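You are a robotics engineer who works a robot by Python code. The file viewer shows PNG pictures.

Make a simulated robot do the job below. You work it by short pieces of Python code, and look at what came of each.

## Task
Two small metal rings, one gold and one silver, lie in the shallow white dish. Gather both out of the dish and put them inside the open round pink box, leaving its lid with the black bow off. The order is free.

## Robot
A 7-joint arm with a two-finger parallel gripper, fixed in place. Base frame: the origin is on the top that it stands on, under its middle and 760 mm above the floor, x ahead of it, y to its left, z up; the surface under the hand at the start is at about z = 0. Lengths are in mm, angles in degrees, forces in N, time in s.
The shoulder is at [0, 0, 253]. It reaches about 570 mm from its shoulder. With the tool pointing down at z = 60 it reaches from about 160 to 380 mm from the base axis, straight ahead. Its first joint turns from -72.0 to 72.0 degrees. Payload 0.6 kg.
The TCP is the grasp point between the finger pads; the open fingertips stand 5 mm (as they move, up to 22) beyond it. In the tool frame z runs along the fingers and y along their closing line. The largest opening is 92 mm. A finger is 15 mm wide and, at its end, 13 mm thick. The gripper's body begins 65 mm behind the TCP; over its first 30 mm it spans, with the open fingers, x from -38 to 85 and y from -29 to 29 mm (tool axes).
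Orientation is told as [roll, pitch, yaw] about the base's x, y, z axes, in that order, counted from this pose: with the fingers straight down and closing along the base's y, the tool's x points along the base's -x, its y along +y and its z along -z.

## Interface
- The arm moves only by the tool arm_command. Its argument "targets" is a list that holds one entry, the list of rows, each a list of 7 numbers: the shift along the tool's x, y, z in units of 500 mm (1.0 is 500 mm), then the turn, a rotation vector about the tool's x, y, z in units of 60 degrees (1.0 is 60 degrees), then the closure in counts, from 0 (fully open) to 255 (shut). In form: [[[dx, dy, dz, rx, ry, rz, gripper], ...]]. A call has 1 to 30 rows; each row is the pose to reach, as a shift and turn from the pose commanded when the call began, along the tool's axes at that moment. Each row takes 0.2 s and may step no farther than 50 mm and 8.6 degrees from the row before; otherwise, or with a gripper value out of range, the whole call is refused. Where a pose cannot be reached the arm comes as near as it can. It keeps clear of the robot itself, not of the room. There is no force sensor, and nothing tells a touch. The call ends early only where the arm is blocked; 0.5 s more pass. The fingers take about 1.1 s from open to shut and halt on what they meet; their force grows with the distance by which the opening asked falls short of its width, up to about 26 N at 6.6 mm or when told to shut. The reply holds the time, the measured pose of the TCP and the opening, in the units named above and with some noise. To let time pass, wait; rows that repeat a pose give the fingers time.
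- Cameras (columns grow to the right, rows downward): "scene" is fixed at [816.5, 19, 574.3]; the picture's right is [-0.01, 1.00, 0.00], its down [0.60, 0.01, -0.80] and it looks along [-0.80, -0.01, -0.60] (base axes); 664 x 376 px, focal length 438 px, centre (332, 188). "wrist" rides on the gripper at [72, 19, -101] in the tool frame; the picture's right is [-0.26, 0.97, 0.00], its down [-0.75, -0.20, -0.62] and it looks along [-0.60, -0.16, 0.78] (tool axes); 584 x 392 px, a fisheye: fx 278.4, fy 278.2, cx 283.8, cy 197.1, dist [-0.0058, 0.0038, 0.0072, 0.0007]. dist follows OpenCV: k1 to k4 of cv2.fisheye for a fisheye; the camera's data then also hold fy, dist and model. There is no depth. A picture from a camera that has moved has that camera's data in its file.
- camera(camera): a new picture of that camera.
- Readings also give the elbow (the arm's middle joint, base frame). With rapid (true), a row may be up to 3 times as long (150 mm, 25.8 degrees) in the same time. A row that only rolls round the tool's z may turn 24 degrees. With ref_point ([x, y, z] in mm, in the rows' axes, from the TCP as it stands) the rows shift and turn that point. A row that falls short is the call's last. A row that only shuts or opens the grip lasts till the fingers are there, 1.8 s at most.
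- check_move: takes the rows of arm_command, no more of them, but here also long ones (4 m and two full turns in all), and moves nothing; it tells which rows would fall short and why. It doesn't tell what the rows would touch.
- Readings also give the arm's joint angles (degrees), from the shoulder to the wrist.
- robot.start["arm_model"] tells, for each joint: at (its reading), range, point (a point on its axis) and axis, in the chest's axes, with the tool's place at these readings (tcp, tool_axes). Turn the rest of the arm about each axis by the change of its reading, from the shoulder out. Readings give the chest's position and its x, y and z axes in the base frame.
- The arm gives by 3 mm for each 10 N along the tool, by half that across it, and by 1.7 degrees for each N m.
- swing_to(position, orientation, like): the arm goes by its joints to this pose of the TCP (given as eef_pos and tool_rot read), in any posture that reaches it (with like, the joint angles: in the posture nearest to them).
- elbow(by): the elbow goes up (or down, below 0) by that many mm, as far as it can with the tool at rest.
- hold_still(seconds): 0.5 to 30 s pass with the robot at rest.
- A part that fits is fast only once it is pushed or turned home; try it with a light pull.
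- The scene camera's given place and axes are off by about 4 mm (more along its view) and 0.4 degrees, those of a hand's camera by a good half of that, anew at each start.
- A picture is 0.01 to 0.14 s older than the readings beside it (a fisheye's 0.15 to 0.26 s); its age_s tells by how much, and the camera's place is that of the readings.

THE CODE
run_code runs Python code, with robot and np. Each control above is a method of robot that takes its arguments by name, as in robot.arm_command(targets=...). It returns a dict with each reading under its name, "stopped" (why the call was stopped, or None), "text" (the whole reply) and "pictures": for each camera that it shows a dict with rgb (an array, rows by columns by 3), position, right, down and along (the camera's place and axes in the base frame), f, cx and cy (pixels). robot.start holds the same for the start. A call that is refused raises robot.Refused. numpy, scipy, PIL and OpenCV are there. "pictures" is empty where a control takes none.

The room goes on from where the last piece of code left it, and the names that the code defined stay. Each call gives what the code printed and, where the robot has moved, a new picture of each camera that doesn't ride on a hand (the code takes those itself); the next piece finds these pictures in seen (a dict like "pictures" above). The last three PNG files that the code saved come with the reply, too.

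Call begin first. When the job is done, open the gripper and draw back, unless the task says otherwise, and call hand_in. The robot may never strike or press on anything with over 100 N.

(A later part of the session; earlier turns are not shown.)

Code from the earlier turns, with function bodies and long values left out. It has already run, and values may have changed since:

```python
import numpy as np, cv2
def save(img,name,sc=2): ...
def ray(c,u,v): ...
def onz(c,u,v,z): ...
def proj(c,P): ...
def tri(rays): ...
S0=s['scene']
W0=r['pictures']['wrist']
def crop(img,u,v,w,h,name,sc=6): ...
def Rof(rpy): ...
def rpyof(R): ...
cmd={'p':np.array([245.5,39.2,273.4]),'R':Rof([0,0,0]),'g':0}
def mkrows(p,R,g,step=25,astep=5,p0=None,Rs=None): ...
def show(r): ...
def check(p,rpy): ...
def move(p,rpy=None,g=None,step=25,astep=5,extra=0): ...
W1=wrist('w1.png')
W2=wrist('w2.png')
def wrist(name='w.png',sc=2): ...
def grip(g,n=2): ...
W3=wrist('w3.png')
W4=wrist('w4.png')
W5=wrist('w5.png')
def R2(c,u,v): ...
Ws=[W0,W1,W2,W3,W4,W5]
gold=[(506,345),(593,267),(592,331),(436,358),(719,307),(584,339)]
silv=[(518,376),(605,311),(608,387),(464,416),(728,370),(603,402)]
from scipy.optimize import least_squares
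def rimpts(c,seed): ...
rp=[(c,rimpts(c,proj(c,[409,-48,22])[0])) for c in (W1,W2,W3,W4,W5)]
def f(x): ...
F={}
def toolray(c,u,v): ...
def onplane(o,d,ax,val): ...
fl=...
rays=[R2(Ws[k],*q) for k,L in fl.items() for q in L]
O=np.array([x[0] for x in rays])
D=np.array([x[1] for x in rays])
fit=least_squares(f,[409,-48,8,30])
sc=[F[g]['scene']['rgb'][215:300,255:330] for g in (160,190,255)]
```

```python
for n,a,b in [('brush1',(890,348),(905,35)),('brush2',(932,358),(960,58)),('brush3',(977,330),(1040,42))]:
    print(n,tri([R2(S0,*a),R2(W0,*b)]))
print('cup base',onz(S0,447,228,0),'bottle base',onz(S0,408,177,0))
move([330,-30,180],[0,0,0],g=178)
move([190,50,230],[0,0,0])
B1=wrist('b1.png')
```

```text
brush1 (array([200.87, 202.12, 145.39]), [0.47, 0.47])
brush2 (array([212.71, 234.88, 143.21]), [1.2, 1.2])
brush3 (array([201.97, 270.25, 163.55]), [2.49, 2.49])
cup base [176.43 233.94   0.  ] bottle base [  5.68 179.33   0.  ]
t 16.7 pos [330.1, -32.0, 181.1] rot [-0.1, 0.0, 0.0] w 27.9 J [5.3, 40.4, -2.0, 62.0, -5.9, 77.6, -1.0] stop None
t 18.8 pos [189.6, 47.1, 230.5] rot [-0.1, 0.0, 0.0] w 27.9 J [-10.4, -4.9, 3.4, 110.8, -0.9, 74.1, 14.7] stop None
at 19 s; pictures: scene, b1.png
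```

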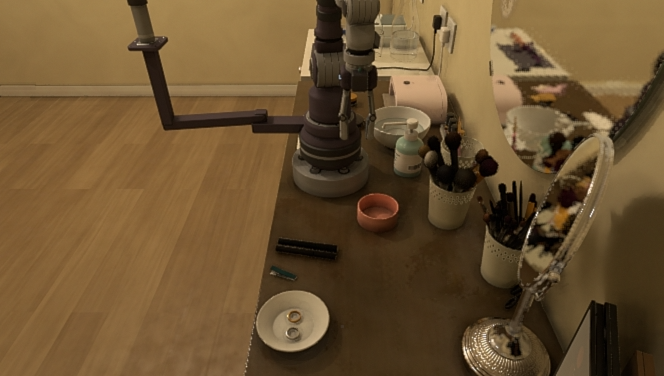

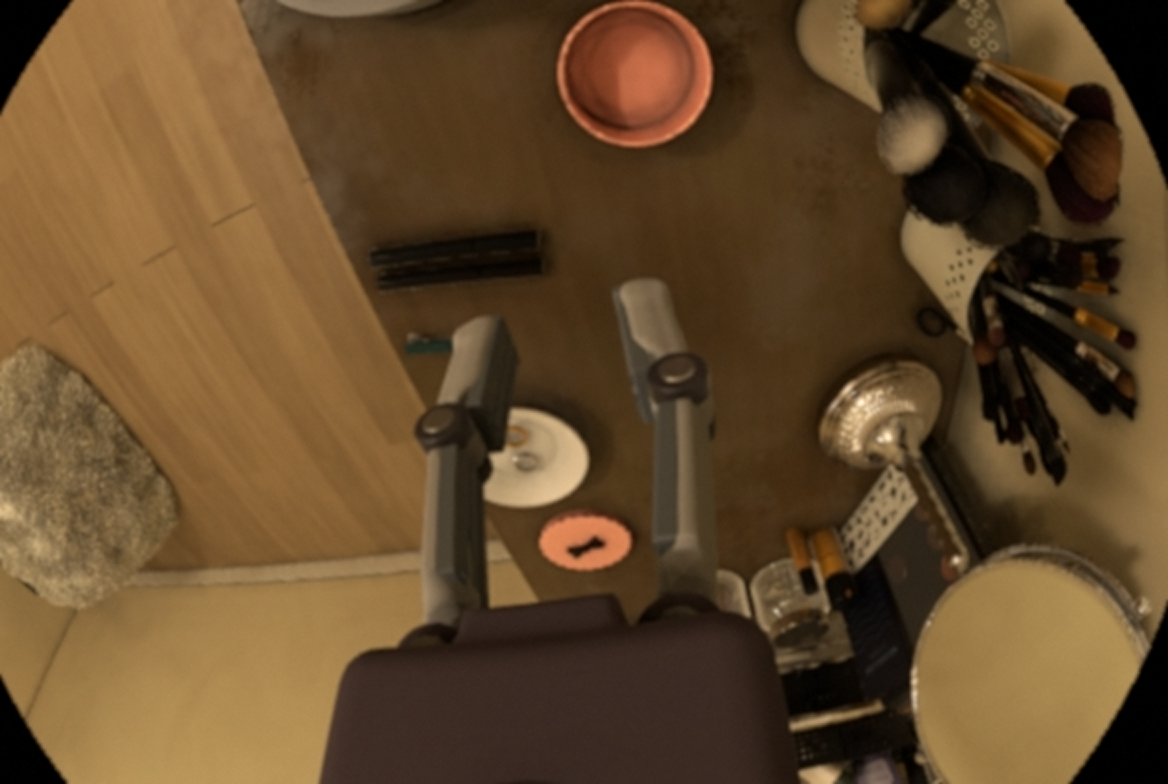

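```python
for p,o in [([170,90,130],[0,0,20]),([152,95,90],[0,0,30]),([152,95,25],[0,0,30])]: check(p,o)
move([185,70,140],[0,0,10]); B2=wrist('b2.png')
move([160,92,100],[0,0,30]); B3=wrist('b3.png')
```

```text
[170, 90, 130] [0, 0, 20] -> every row is in reach
[152, 95, 90] [0, 0, 30] -> every row is in reach
[152, 95, 25] [0, 0, 30] -> every row is in reach
t 20.7 pos [186.2, 69.3, 140.9] rot [-0.1, 0.1, 9.6] w 27.9 J [-13.8, 6.8, 7.3, 126.5, 1.4, 46.8, 10.3] stop None
t 22.6 pos [159.2, 91.8, 100.5] rot [0.0, -0.1, 30.2] w 27.9 J [-19.8, 13.0, 11.7, 135.2, 3.1, 32.0, -0.6] stop None
at 23 s; pictures: scene, b2.png, b3.png
```

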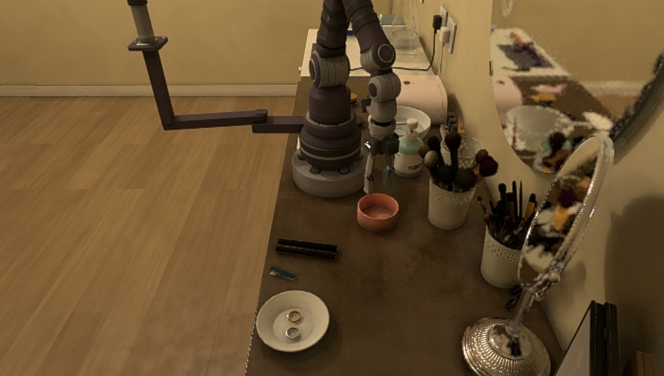

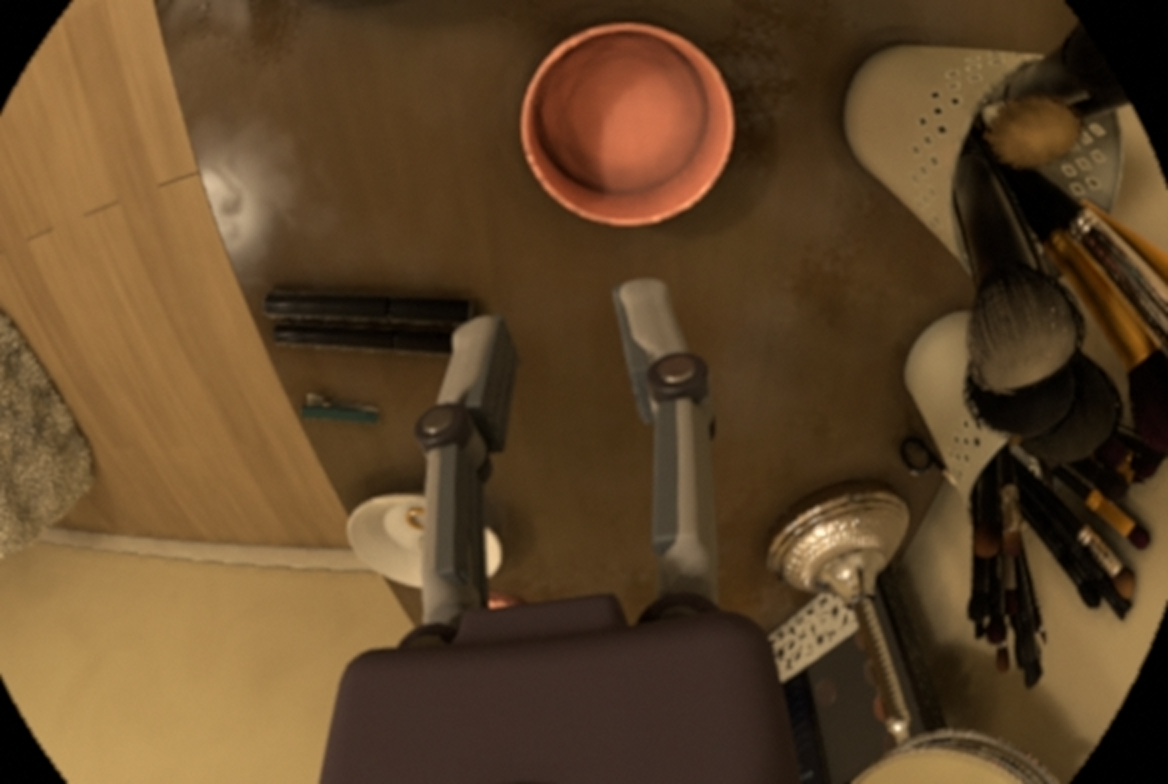

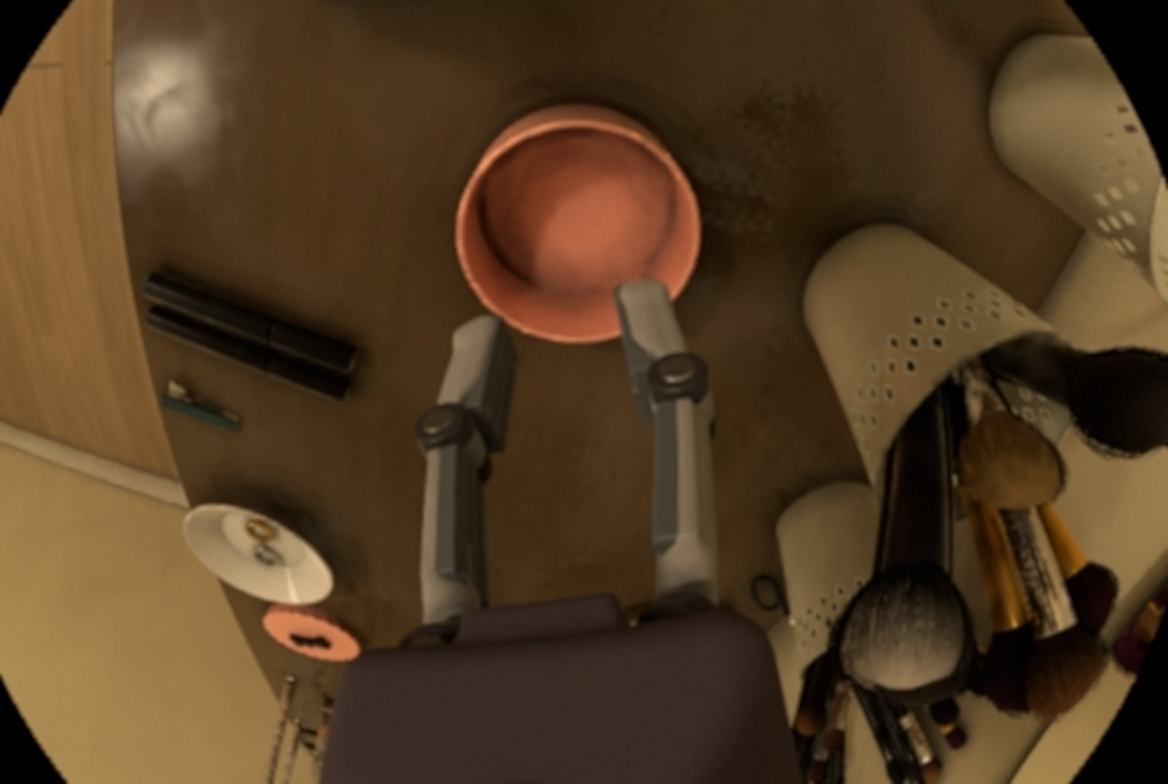

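```python
rim={0:[(558,75),(713,75),(636,148),(636,1),(580,127),(692,125)],1:[(521,125),(735,125),(628,226),(628,22),(552,195),(705,195)],2:[(456,235),(702,232),(578,343),(490,310),(680,296)]}
Bs=[B1,B2,B3]
rays=[R2(Bs[k],*q) for k,L in rim.items() for q in L]
O=np.array([x[0] for x in rays]);D=np.array([x[1] for x in rays])
fit=least_squares(f,[150,98,35,40]);print('box rim',fit.x,fit.fun)
flo={0:[(571,70),(695,70),(633,130)],1:[(540,115),(707,112),(625,194),(570,175)],2:[(482,205),(675,205),(580,295),(515,270),(650,265)]}
rays=[R2(Bs[k],*q) for k,L in flo.items() for q in L]
O=np.array([x[0] for x in rays]);D=np.array([x[1] for x in rays])
fit=least_squares(f,[150,98,5,35]);print('box floor',fit.x,fit.fun)
move([200,60,130],[0,0,15])
move([330,-40,110],[0,-4,0])
# tip reference: point on the pad, 3.5 mm to the camera side of the pad's middle, at the tip
TIP=np.array([3.5,0,15.])
def tcp_for(tip,rpy): return np.array(tip,float)-Rof(rpy)@TIP
og=[0,-7,0]
move(tcp_for([395.5,-51,40],og),og); G1=wrist('g1.png')
print(tcp_for([395.5,-51,10],og)); check(tcp_for([395.5,-51,6],og),og)
```

```text
box rim [155.79  93.57  34.47  40.27] [-0.29  0.03 -0.02 -0.26  0.53 -0.15  0.    0.08  0.01  0.44 -0.32  0.03
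 -0.12 -0.2  -0.12  0.22  0.14]
box floor [156.94  94.63   3.64  35.6 ] [-1.06  0.39 -0.12  0.36 -0.25 -0.04 -0.01  1.06  0.14  0.19 -0.45 -0.22]
t 24.3 pos [201.5, 60.4, 130.1] rot [0.3, 0.2, 14.9] w 27.9 J [-11.7, 12.1, 5.5, 123.7, 1.2, 44.4, 1.2] stop None
t 26.4 pos [331.1, -40.5, 108.0] rot [0.1, -4.1, -0.1] w 27.9 J [6.1, 43.9, -2.9, 78.7, -4.4, 53.4, -4.4] stop None
t 27.8 pos [397.1, -49.0, 55.9] rot [0.2, -6.8, 0.0] w 27.9 J [7.8, 76.9, -0.3, 30.4, -3.6, 65.9, -4.4] stop None
[397.15 -51.    25.31]
[397.15 -51.    21.31] [0, -7, 0] -> every row is in reach
at 28 s; pictures: scene, g1.png
```

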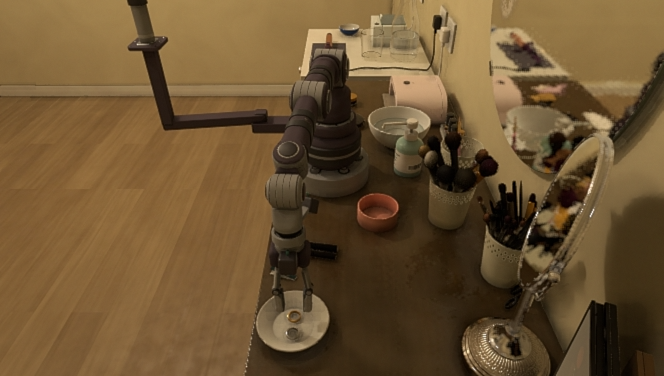

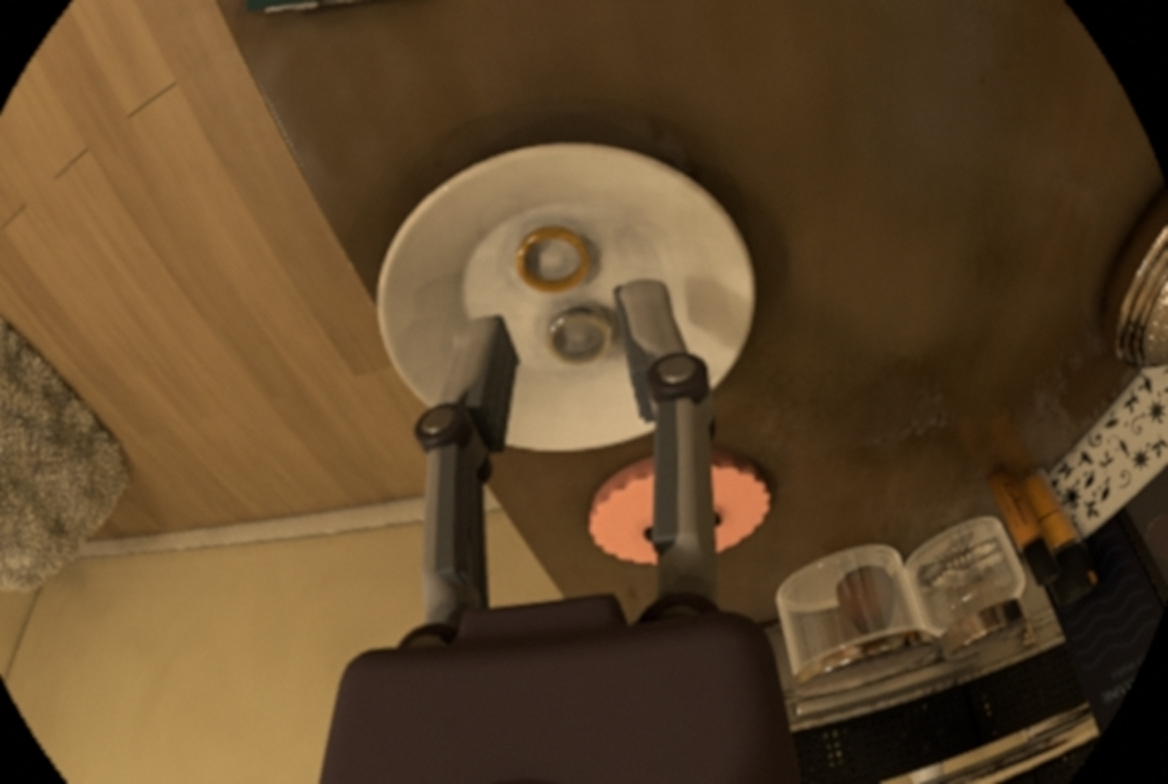

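```python
CT=np.array([70.8,19.8,-103.])
Rt=Rof([0,0,0])
CAM=dict(W0); CAM.update(position=CT,right=Rt.T@W0['right'],down=Rt.T@W0['down'],along=Rt.T@W0['along'])
print(CAM['right'],CAM['down'],CAM['along'])
for q,x in [((500,316),7.5),((518,360),-7.5),((615,289),7.5)]: print(onplane(*R2(CAM,*q),0,x))
def camat(p,R):
    c=dict(CAM); c.update(position=p+R@CT,right=R@CAM['right'],down=R@CAM['down'],along=R@CAM['along']); return c
def goldfit(c,seed):
    im=cv2.resize(c['rgb'],None,fx=4,fy=4,interpolation=cv2.INTER_CUBIC).astype(float)
    sat=(im[...,0]-im[...,2])/(im[...,0]+5)
    yy,xx=np.mgrid[:im.shape[0],:im.shape[1]]
    m=(sat>.6)&(np.hypot(xx-seed[0]*2,yy-seed[1]*2)<110)
    return np.stack([xx[m],yy[m]],1)/4-.375
def ringplane(cam,pts,z):
    P=np.array([onz(cam,*q,z) for q in pts[::7]])[:,:2]
    ft=least_squares(lambda x:np.hypot(*(P-x[:2]).T)-x[2],[*P.mean(0),9],loss='soft_l1')
    return ft.x
G1['cp']=cmd['p'].copy();G1['cR']=cmd['R'].copy()
pts=goldfit(G1,(553,259)); print(ringplane(G1,pts,11.3),ringplane(camat(G1['cp'],G1['cR']),pts,11.3))
move(tcp_for([395.5,-51,22],og),og,step=6); G2=wrist('g2.png');G2['cp']=cmd['p'].copy();G2['cR']=cmd['R'].copy()
sd=proj(G2,[395.5,-51,11.3])[0]*2
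pts=goldfit(G2,sd); print(ringplane(G2,pts,11.3),ringplane(camat(G2['cp'],G2['cR']),pts,11.3))
print(cmd['p'],G2['position']-cmd['R']@CT)
crop(G2['rgb'],285,160,150,120,'a.png',7)
Sx=robot.camera(camera='scene')['pictures']['scene']; crop(Sx['rgb'],293,315,100,90,'b.png',8)
```

```text
[-0.26  0.96 -0.  ] [-0.75 -0.21 -0.63] [-0.6  -0.16  0.78]
[  7.5  -14.86  15.92]
[ -7.5  -15.17  17.52]
[ 7.5  14.34 15.66]
[396.58 -51.07   9.17] [396.01 -53.06   9.15]
t 29.5 pos [397.8, -50.4, 38.3] rot [0.2, -6.8, 0.0] w 27.9 J [8.1, 81.2, -0.4, 27.5, -3.5, 64.4, -4.9] stop None
[395.02 -50.35   9.26] [397.11 -51.23   9.41]
[397.15 -51.    37.31] [396.62 -50.8   35.9 ]
at 30 s; pictures: scene, g2.png, a.png, b.png
```

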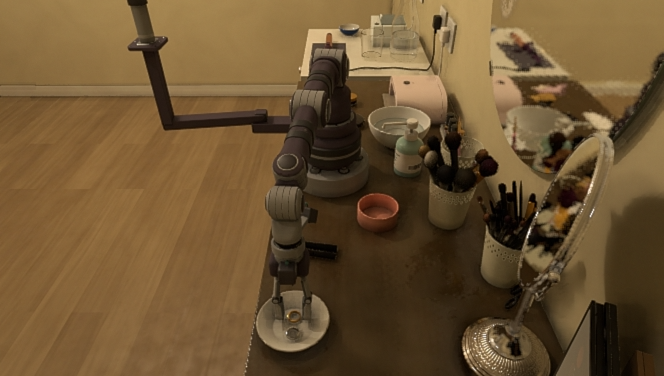

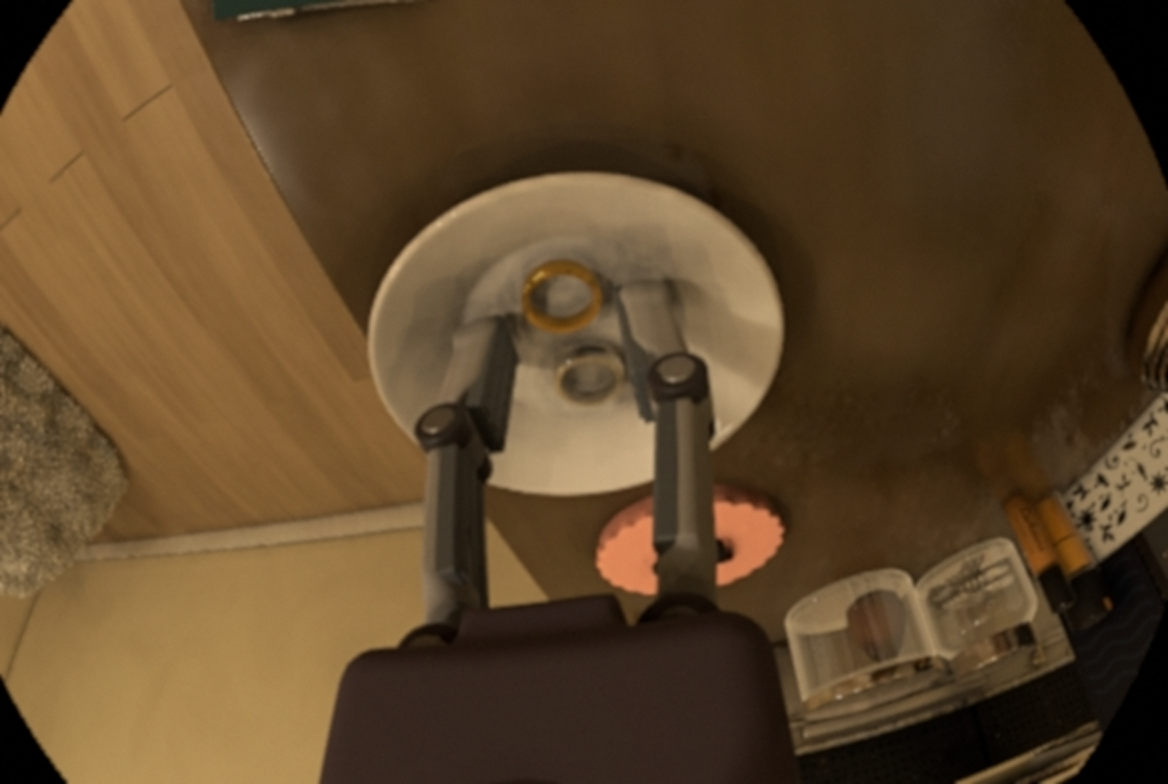

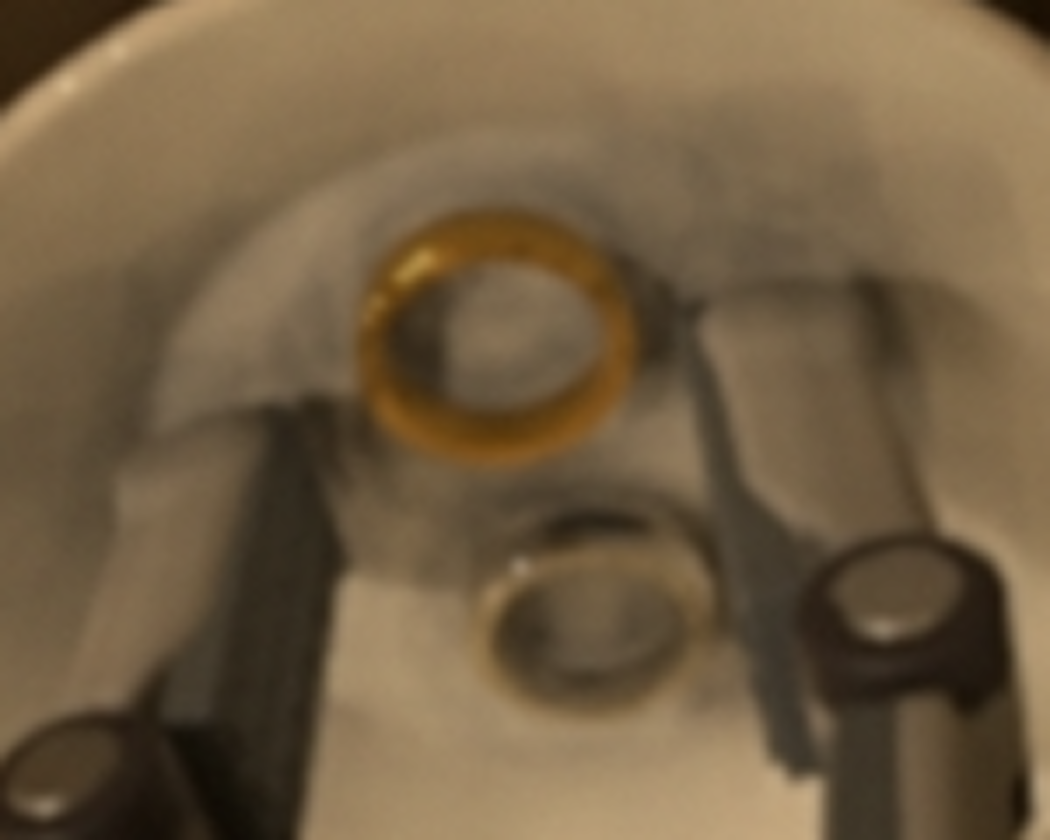

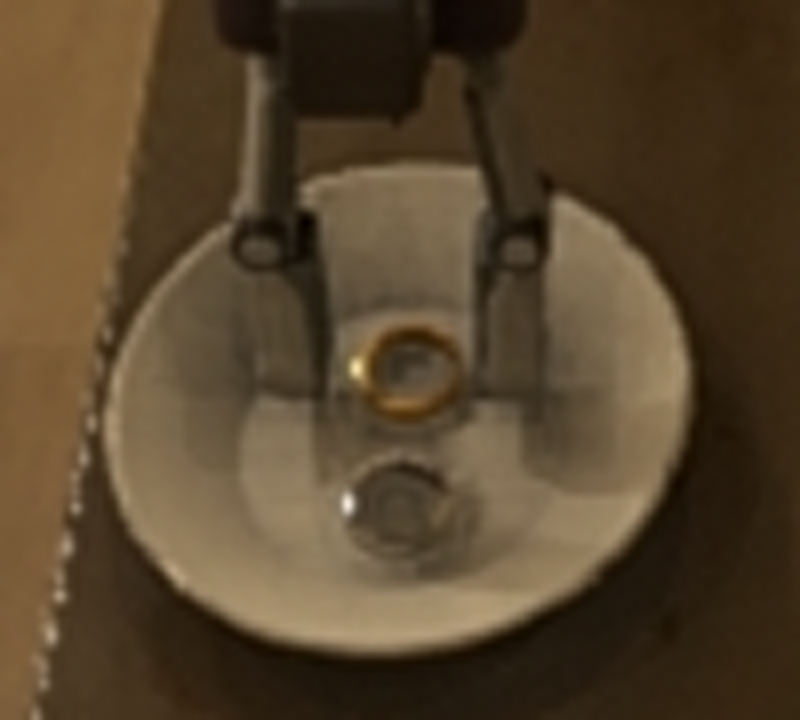

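```python
def RS(c,u,v,u0=243,v0=270,sc=8): return ray(c,u0+(u+.5)/sc-.5,v0+(v+.5)/sc-.5)
def RW(c,u,v,u0=210,v0=100,sc=7): return ray(c,u0+(u+.5)/sc-.5,v0+(v+.5)/sc-.5)
Pg=tri([RS(Sx,410,373),RW(G2,497,337)]);print('gold',Pg)
Ps=tri([RS(Sx,398,508),RW(G2,595,615)]);print('silver',Ps)
Q=tri([RS(Sx,325,397),RW(G2,345,560)]);print('left far corner',Q,Q[0]-Pg[0])
pp=G2['position']-cmd['R']@CT
print('pred corner',pp+cmd['R']@np.array([-7.5,-15,17]),pp+cmd['R']@np.array([7.5,-15,16]))
```

```text
gold (array([394.56, -48.07,  11.06]), [2.17, 2.17])
silver (array([424.44, -47.84,  10.7 ]), [2.2, 2.2])
left far corner (array([405.7 , -63.03,  18.85]), [2.45, 2.45]) [ 11.14 -14.96   7.79]
pred corner [406.14 -65.8   19.94] [391.13 -65.8   19.1 ]
at 30 s; pictures: none, as the robot has not moved
```

```python
def shift(a,b,box):
    u0,v0,u1,v1=box
    A=cv2.cvtColor(a['rgb'],cv2.COLOR_RGB2GRAY).astype(np.float32);B=cv2.cvtColor(b['rgb'],cv2.COLOR_RGB2GRAY).astype(np.float32)
    M=np.array([[1,0,u0],[0,1,v0]],np.float32)
    try:
        _,M=cv2.findTransformECC(A[v0:v1,u0:u1].copy(),B,M,cv2.MOTION_TRANSLATION,(3,100,1e-5),None,3)
        return np.array([M[0,2]-u0,M[1,2]-v0])
    except Exception as e: return np.array([np.nan,np.nan])
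def descend(steps,prev,boxes):
    for dz in steps:
        move(cmd['p']+[0,0,-dz]); c=wrist(None)
        print('  cmd z',round(cmd['p'][2],1),'cam-derived',c['position']-cmd['R']@CT,'px/mm',[shift(prev,c,b)/dz for b in boxes]); prev=c
    return prev
boxes=[(215,75,370,112),(250,232,325,252),(390,270,520,350)]
G3=descend([3,2,1.5,1],G2,boxes)
crop(G3['rgb'],285,160,150,120,'a.png',7)
Sx=robot.camera(camera='scene')['pictures']['scene']; crop(Sx['rgb'],293,315,100,90,'b.png',8)
```

```text
t 30.7 pos [396.5, -49.7, 33.7] rot [0.2, -6.8, 0.0] w 27.9 J [8.1, 82.1, -0.3, 26.6, -3.4, 64.4, -4.9] stop None
  cmd z 34.3 cam-derived [396.92 -51.9   34.7 ] px/mm [array([0.34, 0.7 ], dtype=float32), array([0.12, 1.08], dtype=float32), array([0.26, 0.53], dtype=float32)]
t 31.8 pos [396.1, -50.8, 32.7] rot [0.2, -6.8, 0.0] w 27.9 J [8.2, 82.5, -0.3, 26.3, -3.4, 64.3, -5.0] stop None
  cmd z 32.3 cam-derived [397.22 -51.1   31.7 ] px/mm [array([0.23, 0.95], dtype=float32), array([0.08, 1.3 ], dtype=float32), array([0.21, 0.68], dtype=float32)]
t 33.1 pos [396.3, -50.7, 31.3] rot [0.2, -6.8, 0.0] w 27.9 J [8.3, 83.2, -0.3, 25.5, -3.4, 64.4, -5.1] stop None
  cmd z 30.8 cam-derived [398.32 -51.6   30.9 ] px/mm [array([0.96, 0.46], dtype=float32), array([0.6 , 0.96], dtype=float32), array([0.5, 0.5], dtype=float32)]
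t 34.4 pos [396.9, -50.1, 30.4] rot [0.1, -6.8, -0.1] w 27.9 J [8.1, 83.5, -0.3, 25.1, -3.3, 64.6, -5.0] stop None
  cmd z 29.8 cam-derived [397.12 -51.3   29.  ] px/mm [array([-1.55,  1.08], dtype=float32), array([-0.16,  0.73], dtype=float32), array([-0.16,  0.93], dtype=float32)]
at 35 s; pictures: scene, a.png, b.png
```

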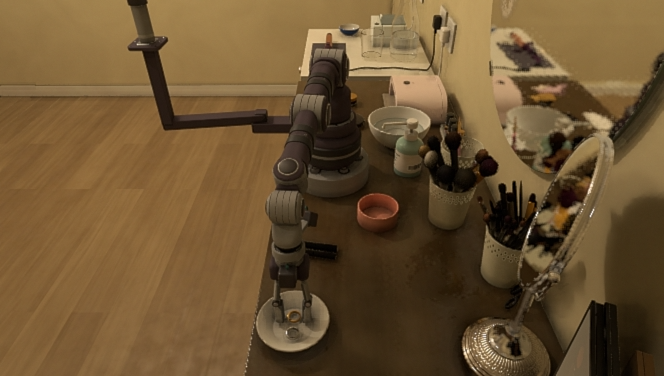

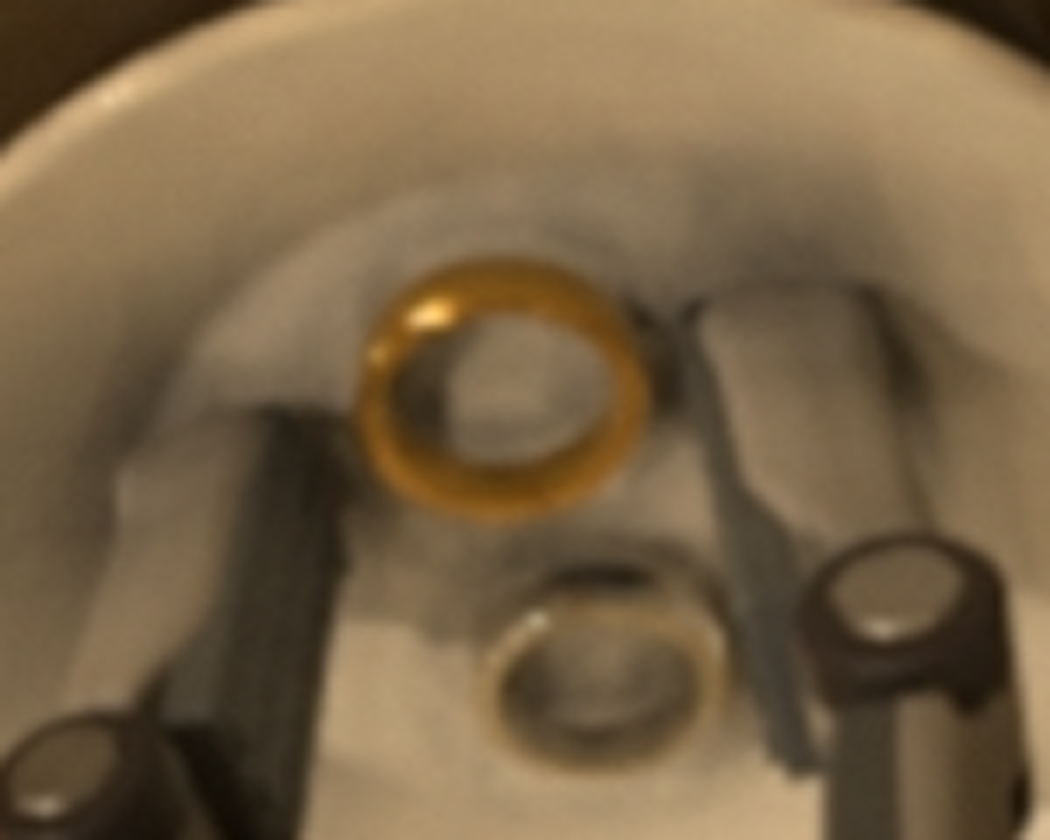

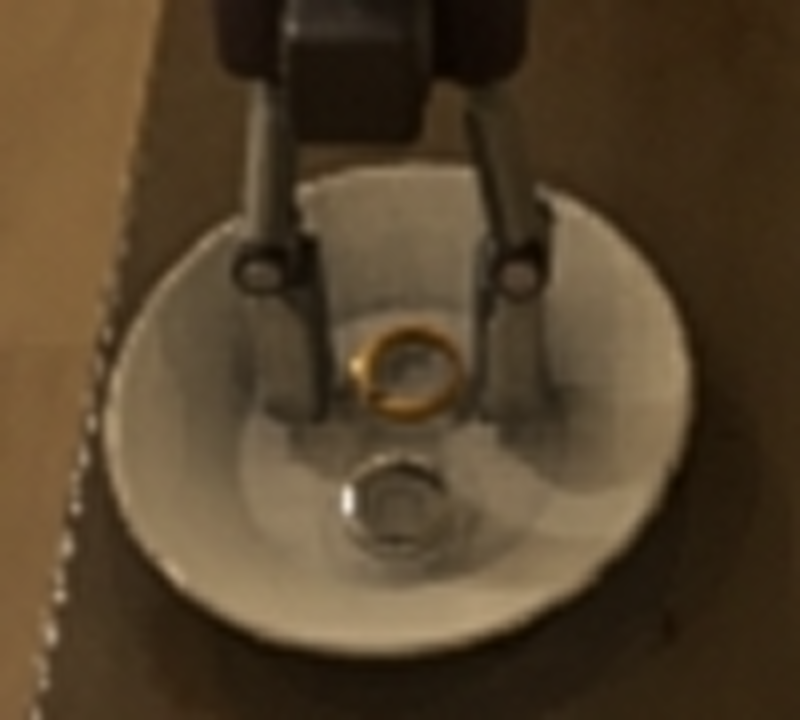

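```python
move(cmd['p']+[-1.5,0.3,0]); G3=wrist(None)
G4=descend([1,1],G3,boxes)
crop(G4['rgb'],285,160,150,120,'a.png',7)
Sx=robot.camera(camera='scene')['pictures']['scene']; crop(Sx['rgb'],293,315,100,90,'b.png',8)
```

```text
t 35.6 pos [395.0, -50.9, 30.0] rot [0.1, -6.8, 0.0] w 27.9 J [8.1, 81.1, -0.6, 30.0, -3.7, 62.1, -4.8] stop None
t 36.6 pos [395.0, -50.9, 30.0] rot [0.2, -6.8, -0.1] w 27.9 J [8.1, 81.1, -0.6, 30.0, -3.7, 62.1, -4.8] stop None
  cmd z 28.8 cam-derived [396.02 -49.9   29.6 ] px/mm [array([-0.08,  0.01], dtype=float32), array([-0.44, -0.35], dtype=float32), array([0.15, 0.14], dtype=float32)]
t 37.7 pos [396.5, -50.7, 30.8] rot [0.1, -6.7, -0.1] w 27.9 J [8.1, 82.3, -0.5, 27.6, -3.5, 63.3, -4.9] stop None
  cmd z 27.8 cam-derived [395.92 -51.8   29.8 ] px/mm [array([-0.19, -0.52], dtype=float32), array([-0.35, -0.53], dtype=float32), array([ 0.47, -0.01], dtype=float32)]
at 38 s; pictures: scene, a.png, b.png
```

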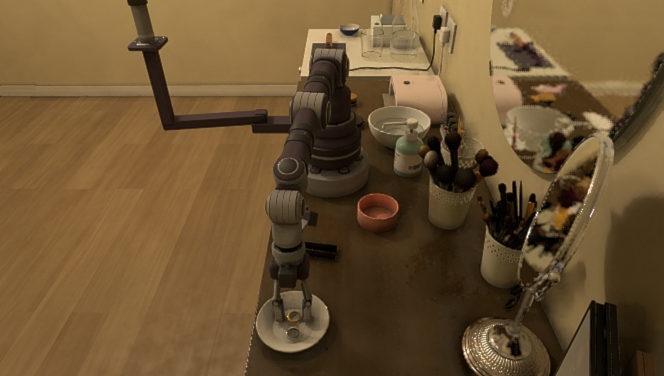

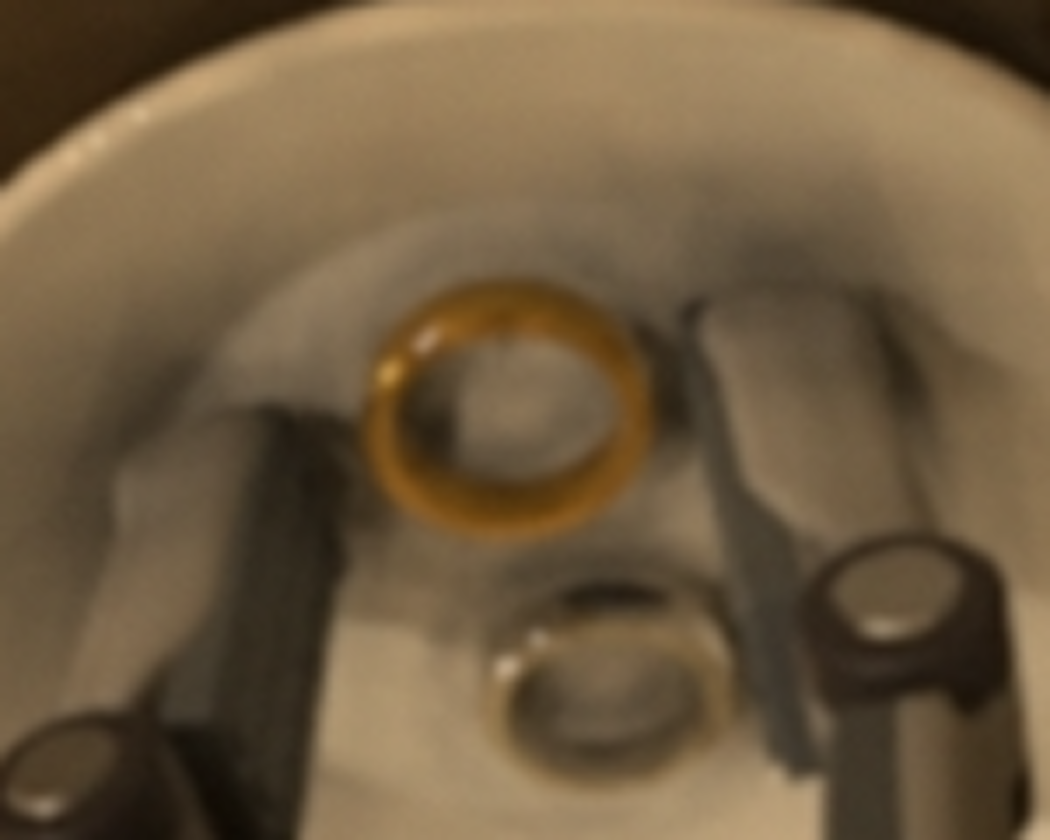

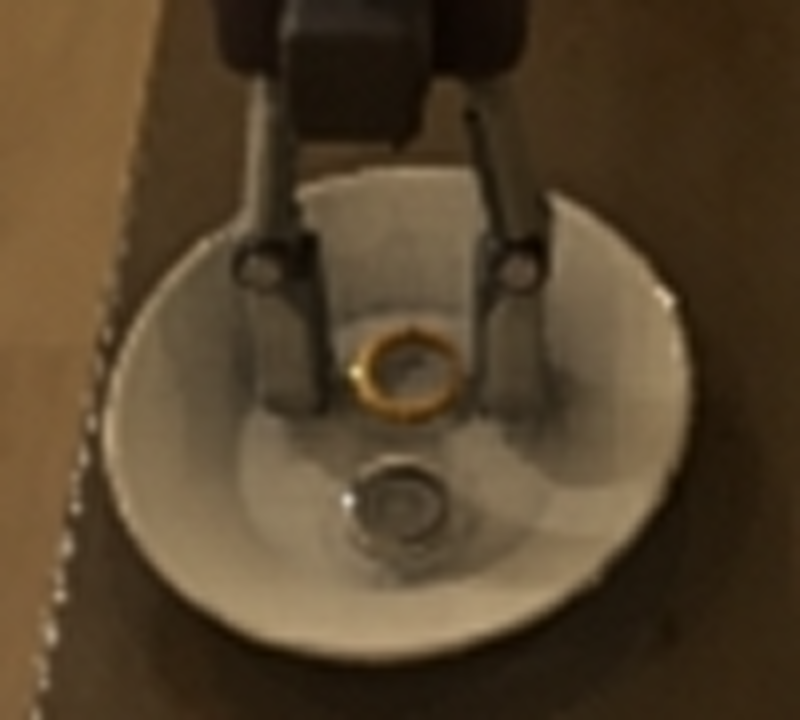

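```python
move(cmd['p']+[0,0,0.8])
grip(208,3)
G5=wrist(None); print(G5['w'])
crop(G5['rgb'],285,160,150,120,'a.png',7)
Sx=robot.camera(camera='scene')['pictures']['scene']; crop(Sx['rgb'],293,315,100,90,'b.png',8)
```

```text
t 38.9 pos [395.4, -50.7, 31.1] rot [0.0, -6.9, 0.0] w 27.9 J [7.9, 81.1, -0.8, 30.0, -3.6, 62.0, -4.7] stop None
t 40.3 pos [395.6, -50.6, 31.5] rot [0.0, -6.9, 0.0] w 21.3 J [7.9, 81.3, -0.7, 29.5, -3.5, 62.3, -4.7] stop None
21.3
at 41 s; pictures: scene, a.png, b.png
```

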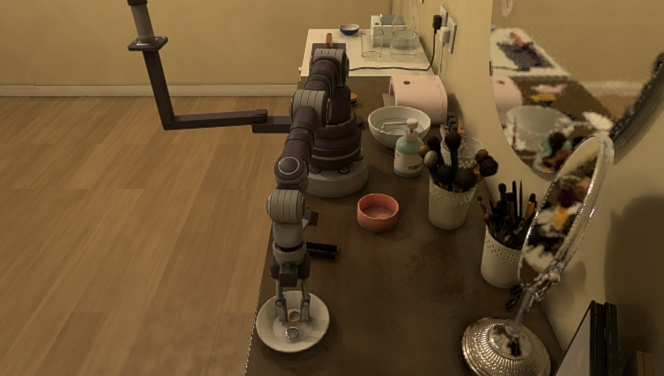

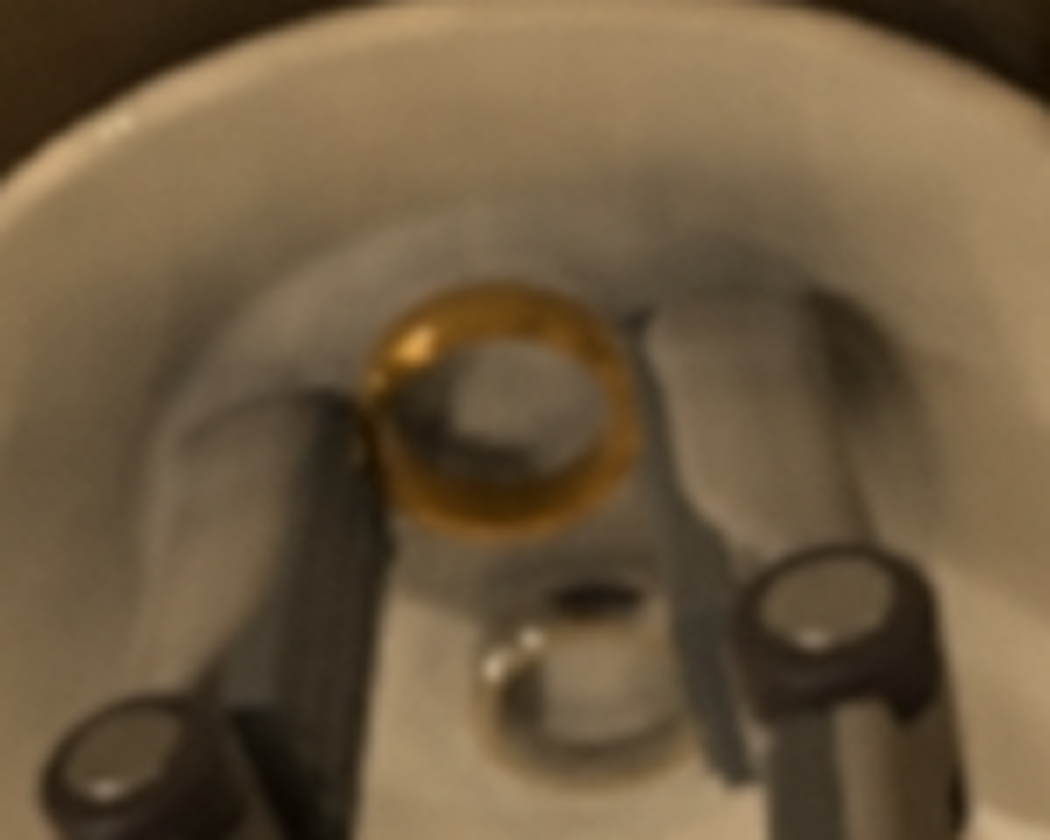

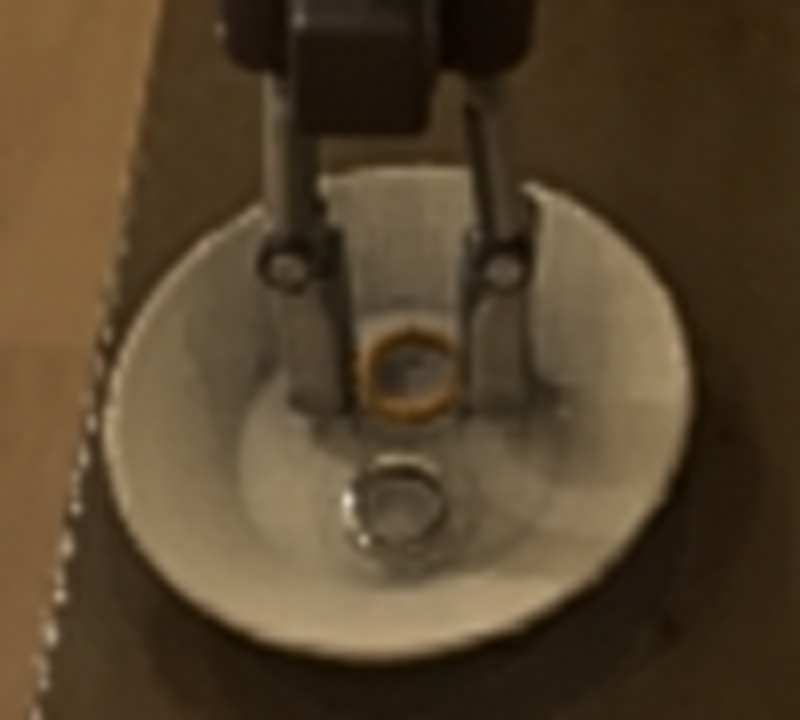

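```python
pg=cmd['p'].copy()
move(pg+[0,0,14],step=3)
G6=wrist(None); print(G6['w'])
crop(G6['rgb'],285,160,150,120,'a.png',7)
Sx=robot.camera(camera='scene')['pictures']['scene']; crop(Sx['rgb'],293,315,100,90,'b.png',8)
```

```text
t 42.2 pos [395.1, -50.1, 42.9] rot [0.0, -6.9, 0.0] w 21.3 J [7.9, 78.3, -0.7, 31.6, -3.7, 63.2, -4.6] stop None
21.3
at 43 s; pictures: scene, a.png, b.png
```

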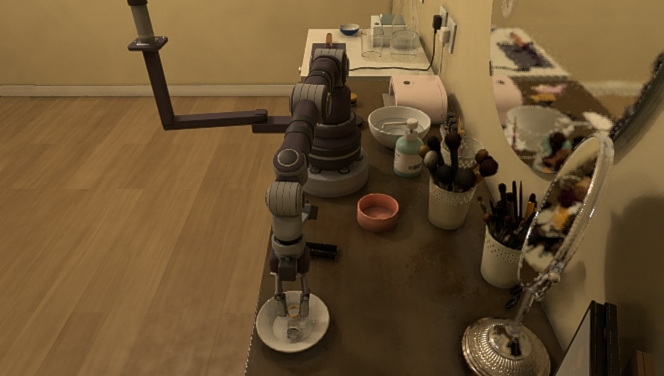

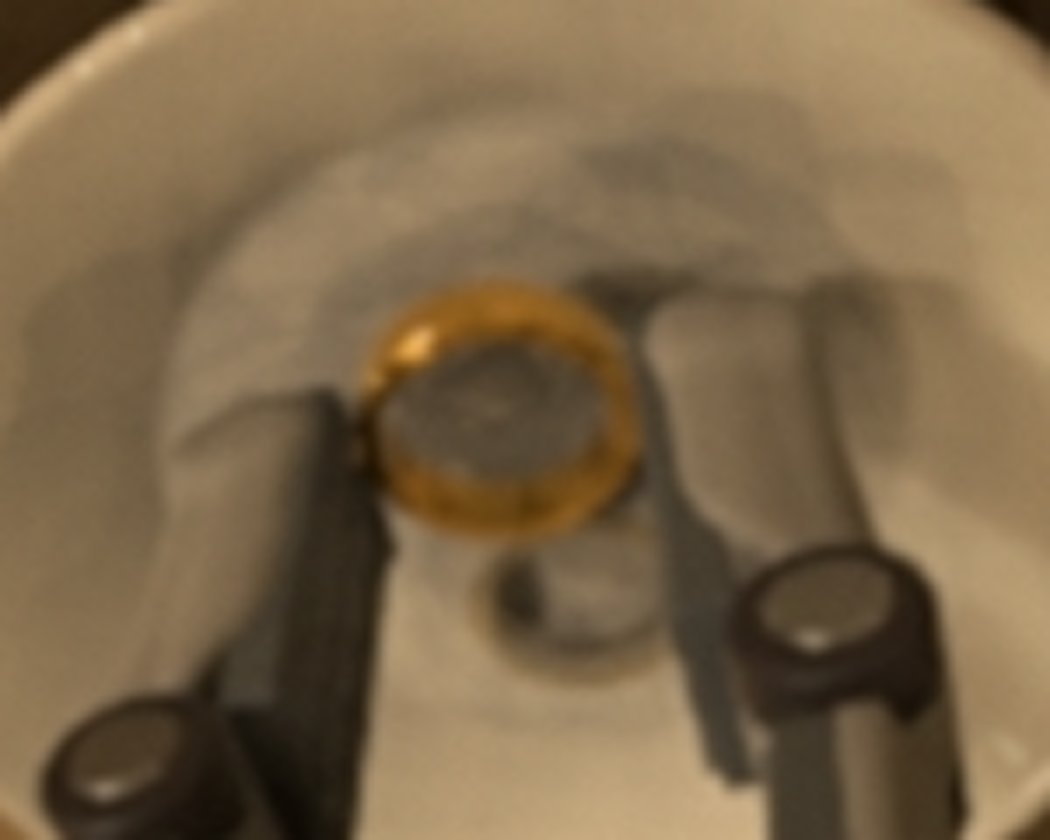

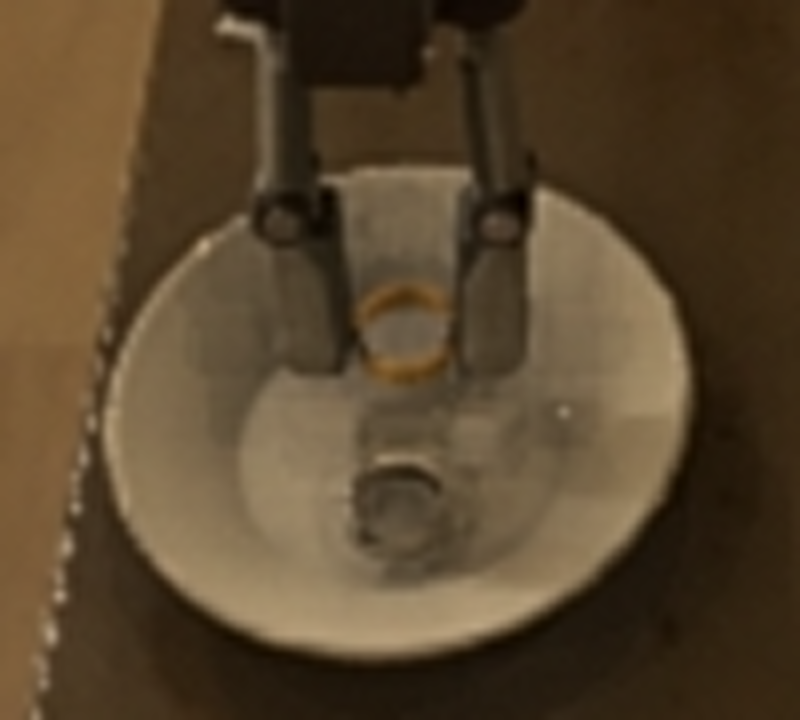

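```python
BOX=np.array([156.,94.]); er=np.array([np.cos(np.radians(30)),np.sin(np.radians(30))])
move([385,-48,90],og,step=12)
move([260,30,100],[0,-2,12],step=15)
p1=BOX-9*er
check([*p1,25],[0,0,30])
move([*p1,80],[0,0,30],step=15)
H1=wrist('h1.png')
```

```text
t 44.2 pos [385.6, -49.5, 88.8] rot [0.0, -6.9, 0.0] w 21.3 J [7.7, 63.6, -1.2, 46.9, -4.5, 62.5, -4.1] stop None
t 46.7 pos [259.5, 30.1, 100.2] rot [-0.1, -2.1, 11.8] w 21.3 J [-7.3, 28.3, -1.1, 109.5, -0.9, 40.1, -4.8] stop None
[np.float64(148.20577136594005), np.float64(89.5), 25] [0, 0, 30] -> every row is in reach
t 49.1 pos [146.8, 86.9, 79.6] rot [0.2, 0.1, 30.0] w 21.3 J [-22.4, 16.8, 9.8, 140.1, 2.9, 23.5, 0.6] stop None
at 50 s; pictures: scene, h1.png
```

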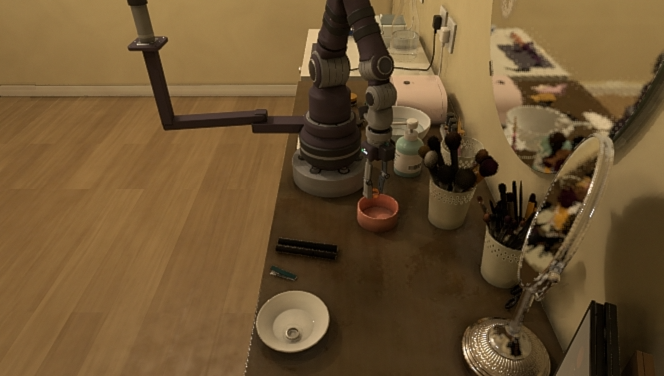

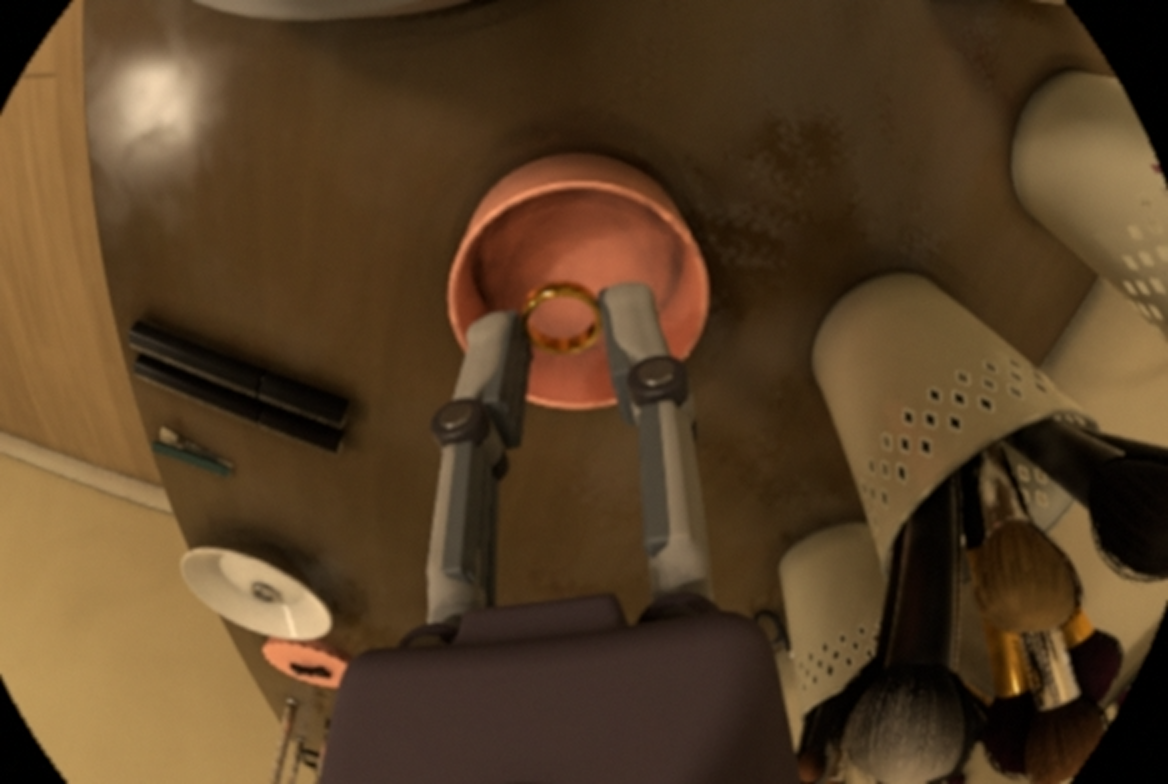

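```python
def boxfit(cam,pts,rad=40.27):
    global O,D
    rays=[R2(cam,*q) for q in pts];O=np.array([x[0] for x in rays]);D=np.array([x[1] for x in rays])
    ft=least_squares(lambda x:f([*x,rad]),[156,94,34]);return ft.x,ft.fun
pts=[(447,298),(710,296),(572,409),(463,349),(686,358),(578,181),(480,222),(680,224)]
bc=boxfit(camat(cmd['p'],cmd['R']),pts);print(bc,boxfit(H1,pts))
p1=bc[0][:2]-9*er; print(p1)
assert np.linalg.norm(p1-cmd['p'][:2])<6
move([*p1,62],step=9); move([*p1,37],step=6)
H2=wrist('h2.png')
Sx=robot.camera(camera='scene')['pictures']['scene']; crop(Sx['rgb'],375,195,120,110,'b.png',8)
```

```text
(array([157.97,  96.1 ,  35.01]), array([ 0.24,  0.35,  0.05, -0.11, -0.26,  0.06, -0.19, -0.15])) (array([157.48,  95.26,  34.54]), array([ 0.28,  0.38, -0.01, -0.12, -0.22,  0.02, -0.16, -0.19]))
[150.18  91.6 ]
t 50.7 pos [148.4, 90.5, 62.4] rot [0.2, 0.1, 30.0] w 21.3 J [-23.1, 22.8, 9.9, 139.1, 3.8, 18.5, 0.9] stop None
t 52.0 pos [147.9, 90.5, 37.9] rot [0.2, 0.1, 30.0] w 21.3 J [-23.7, 31.4, 9.3, 138.2, 4.8, 10.8, 0.7] stop None
at 53 s; pictures: scene, h2.png, b.png
```

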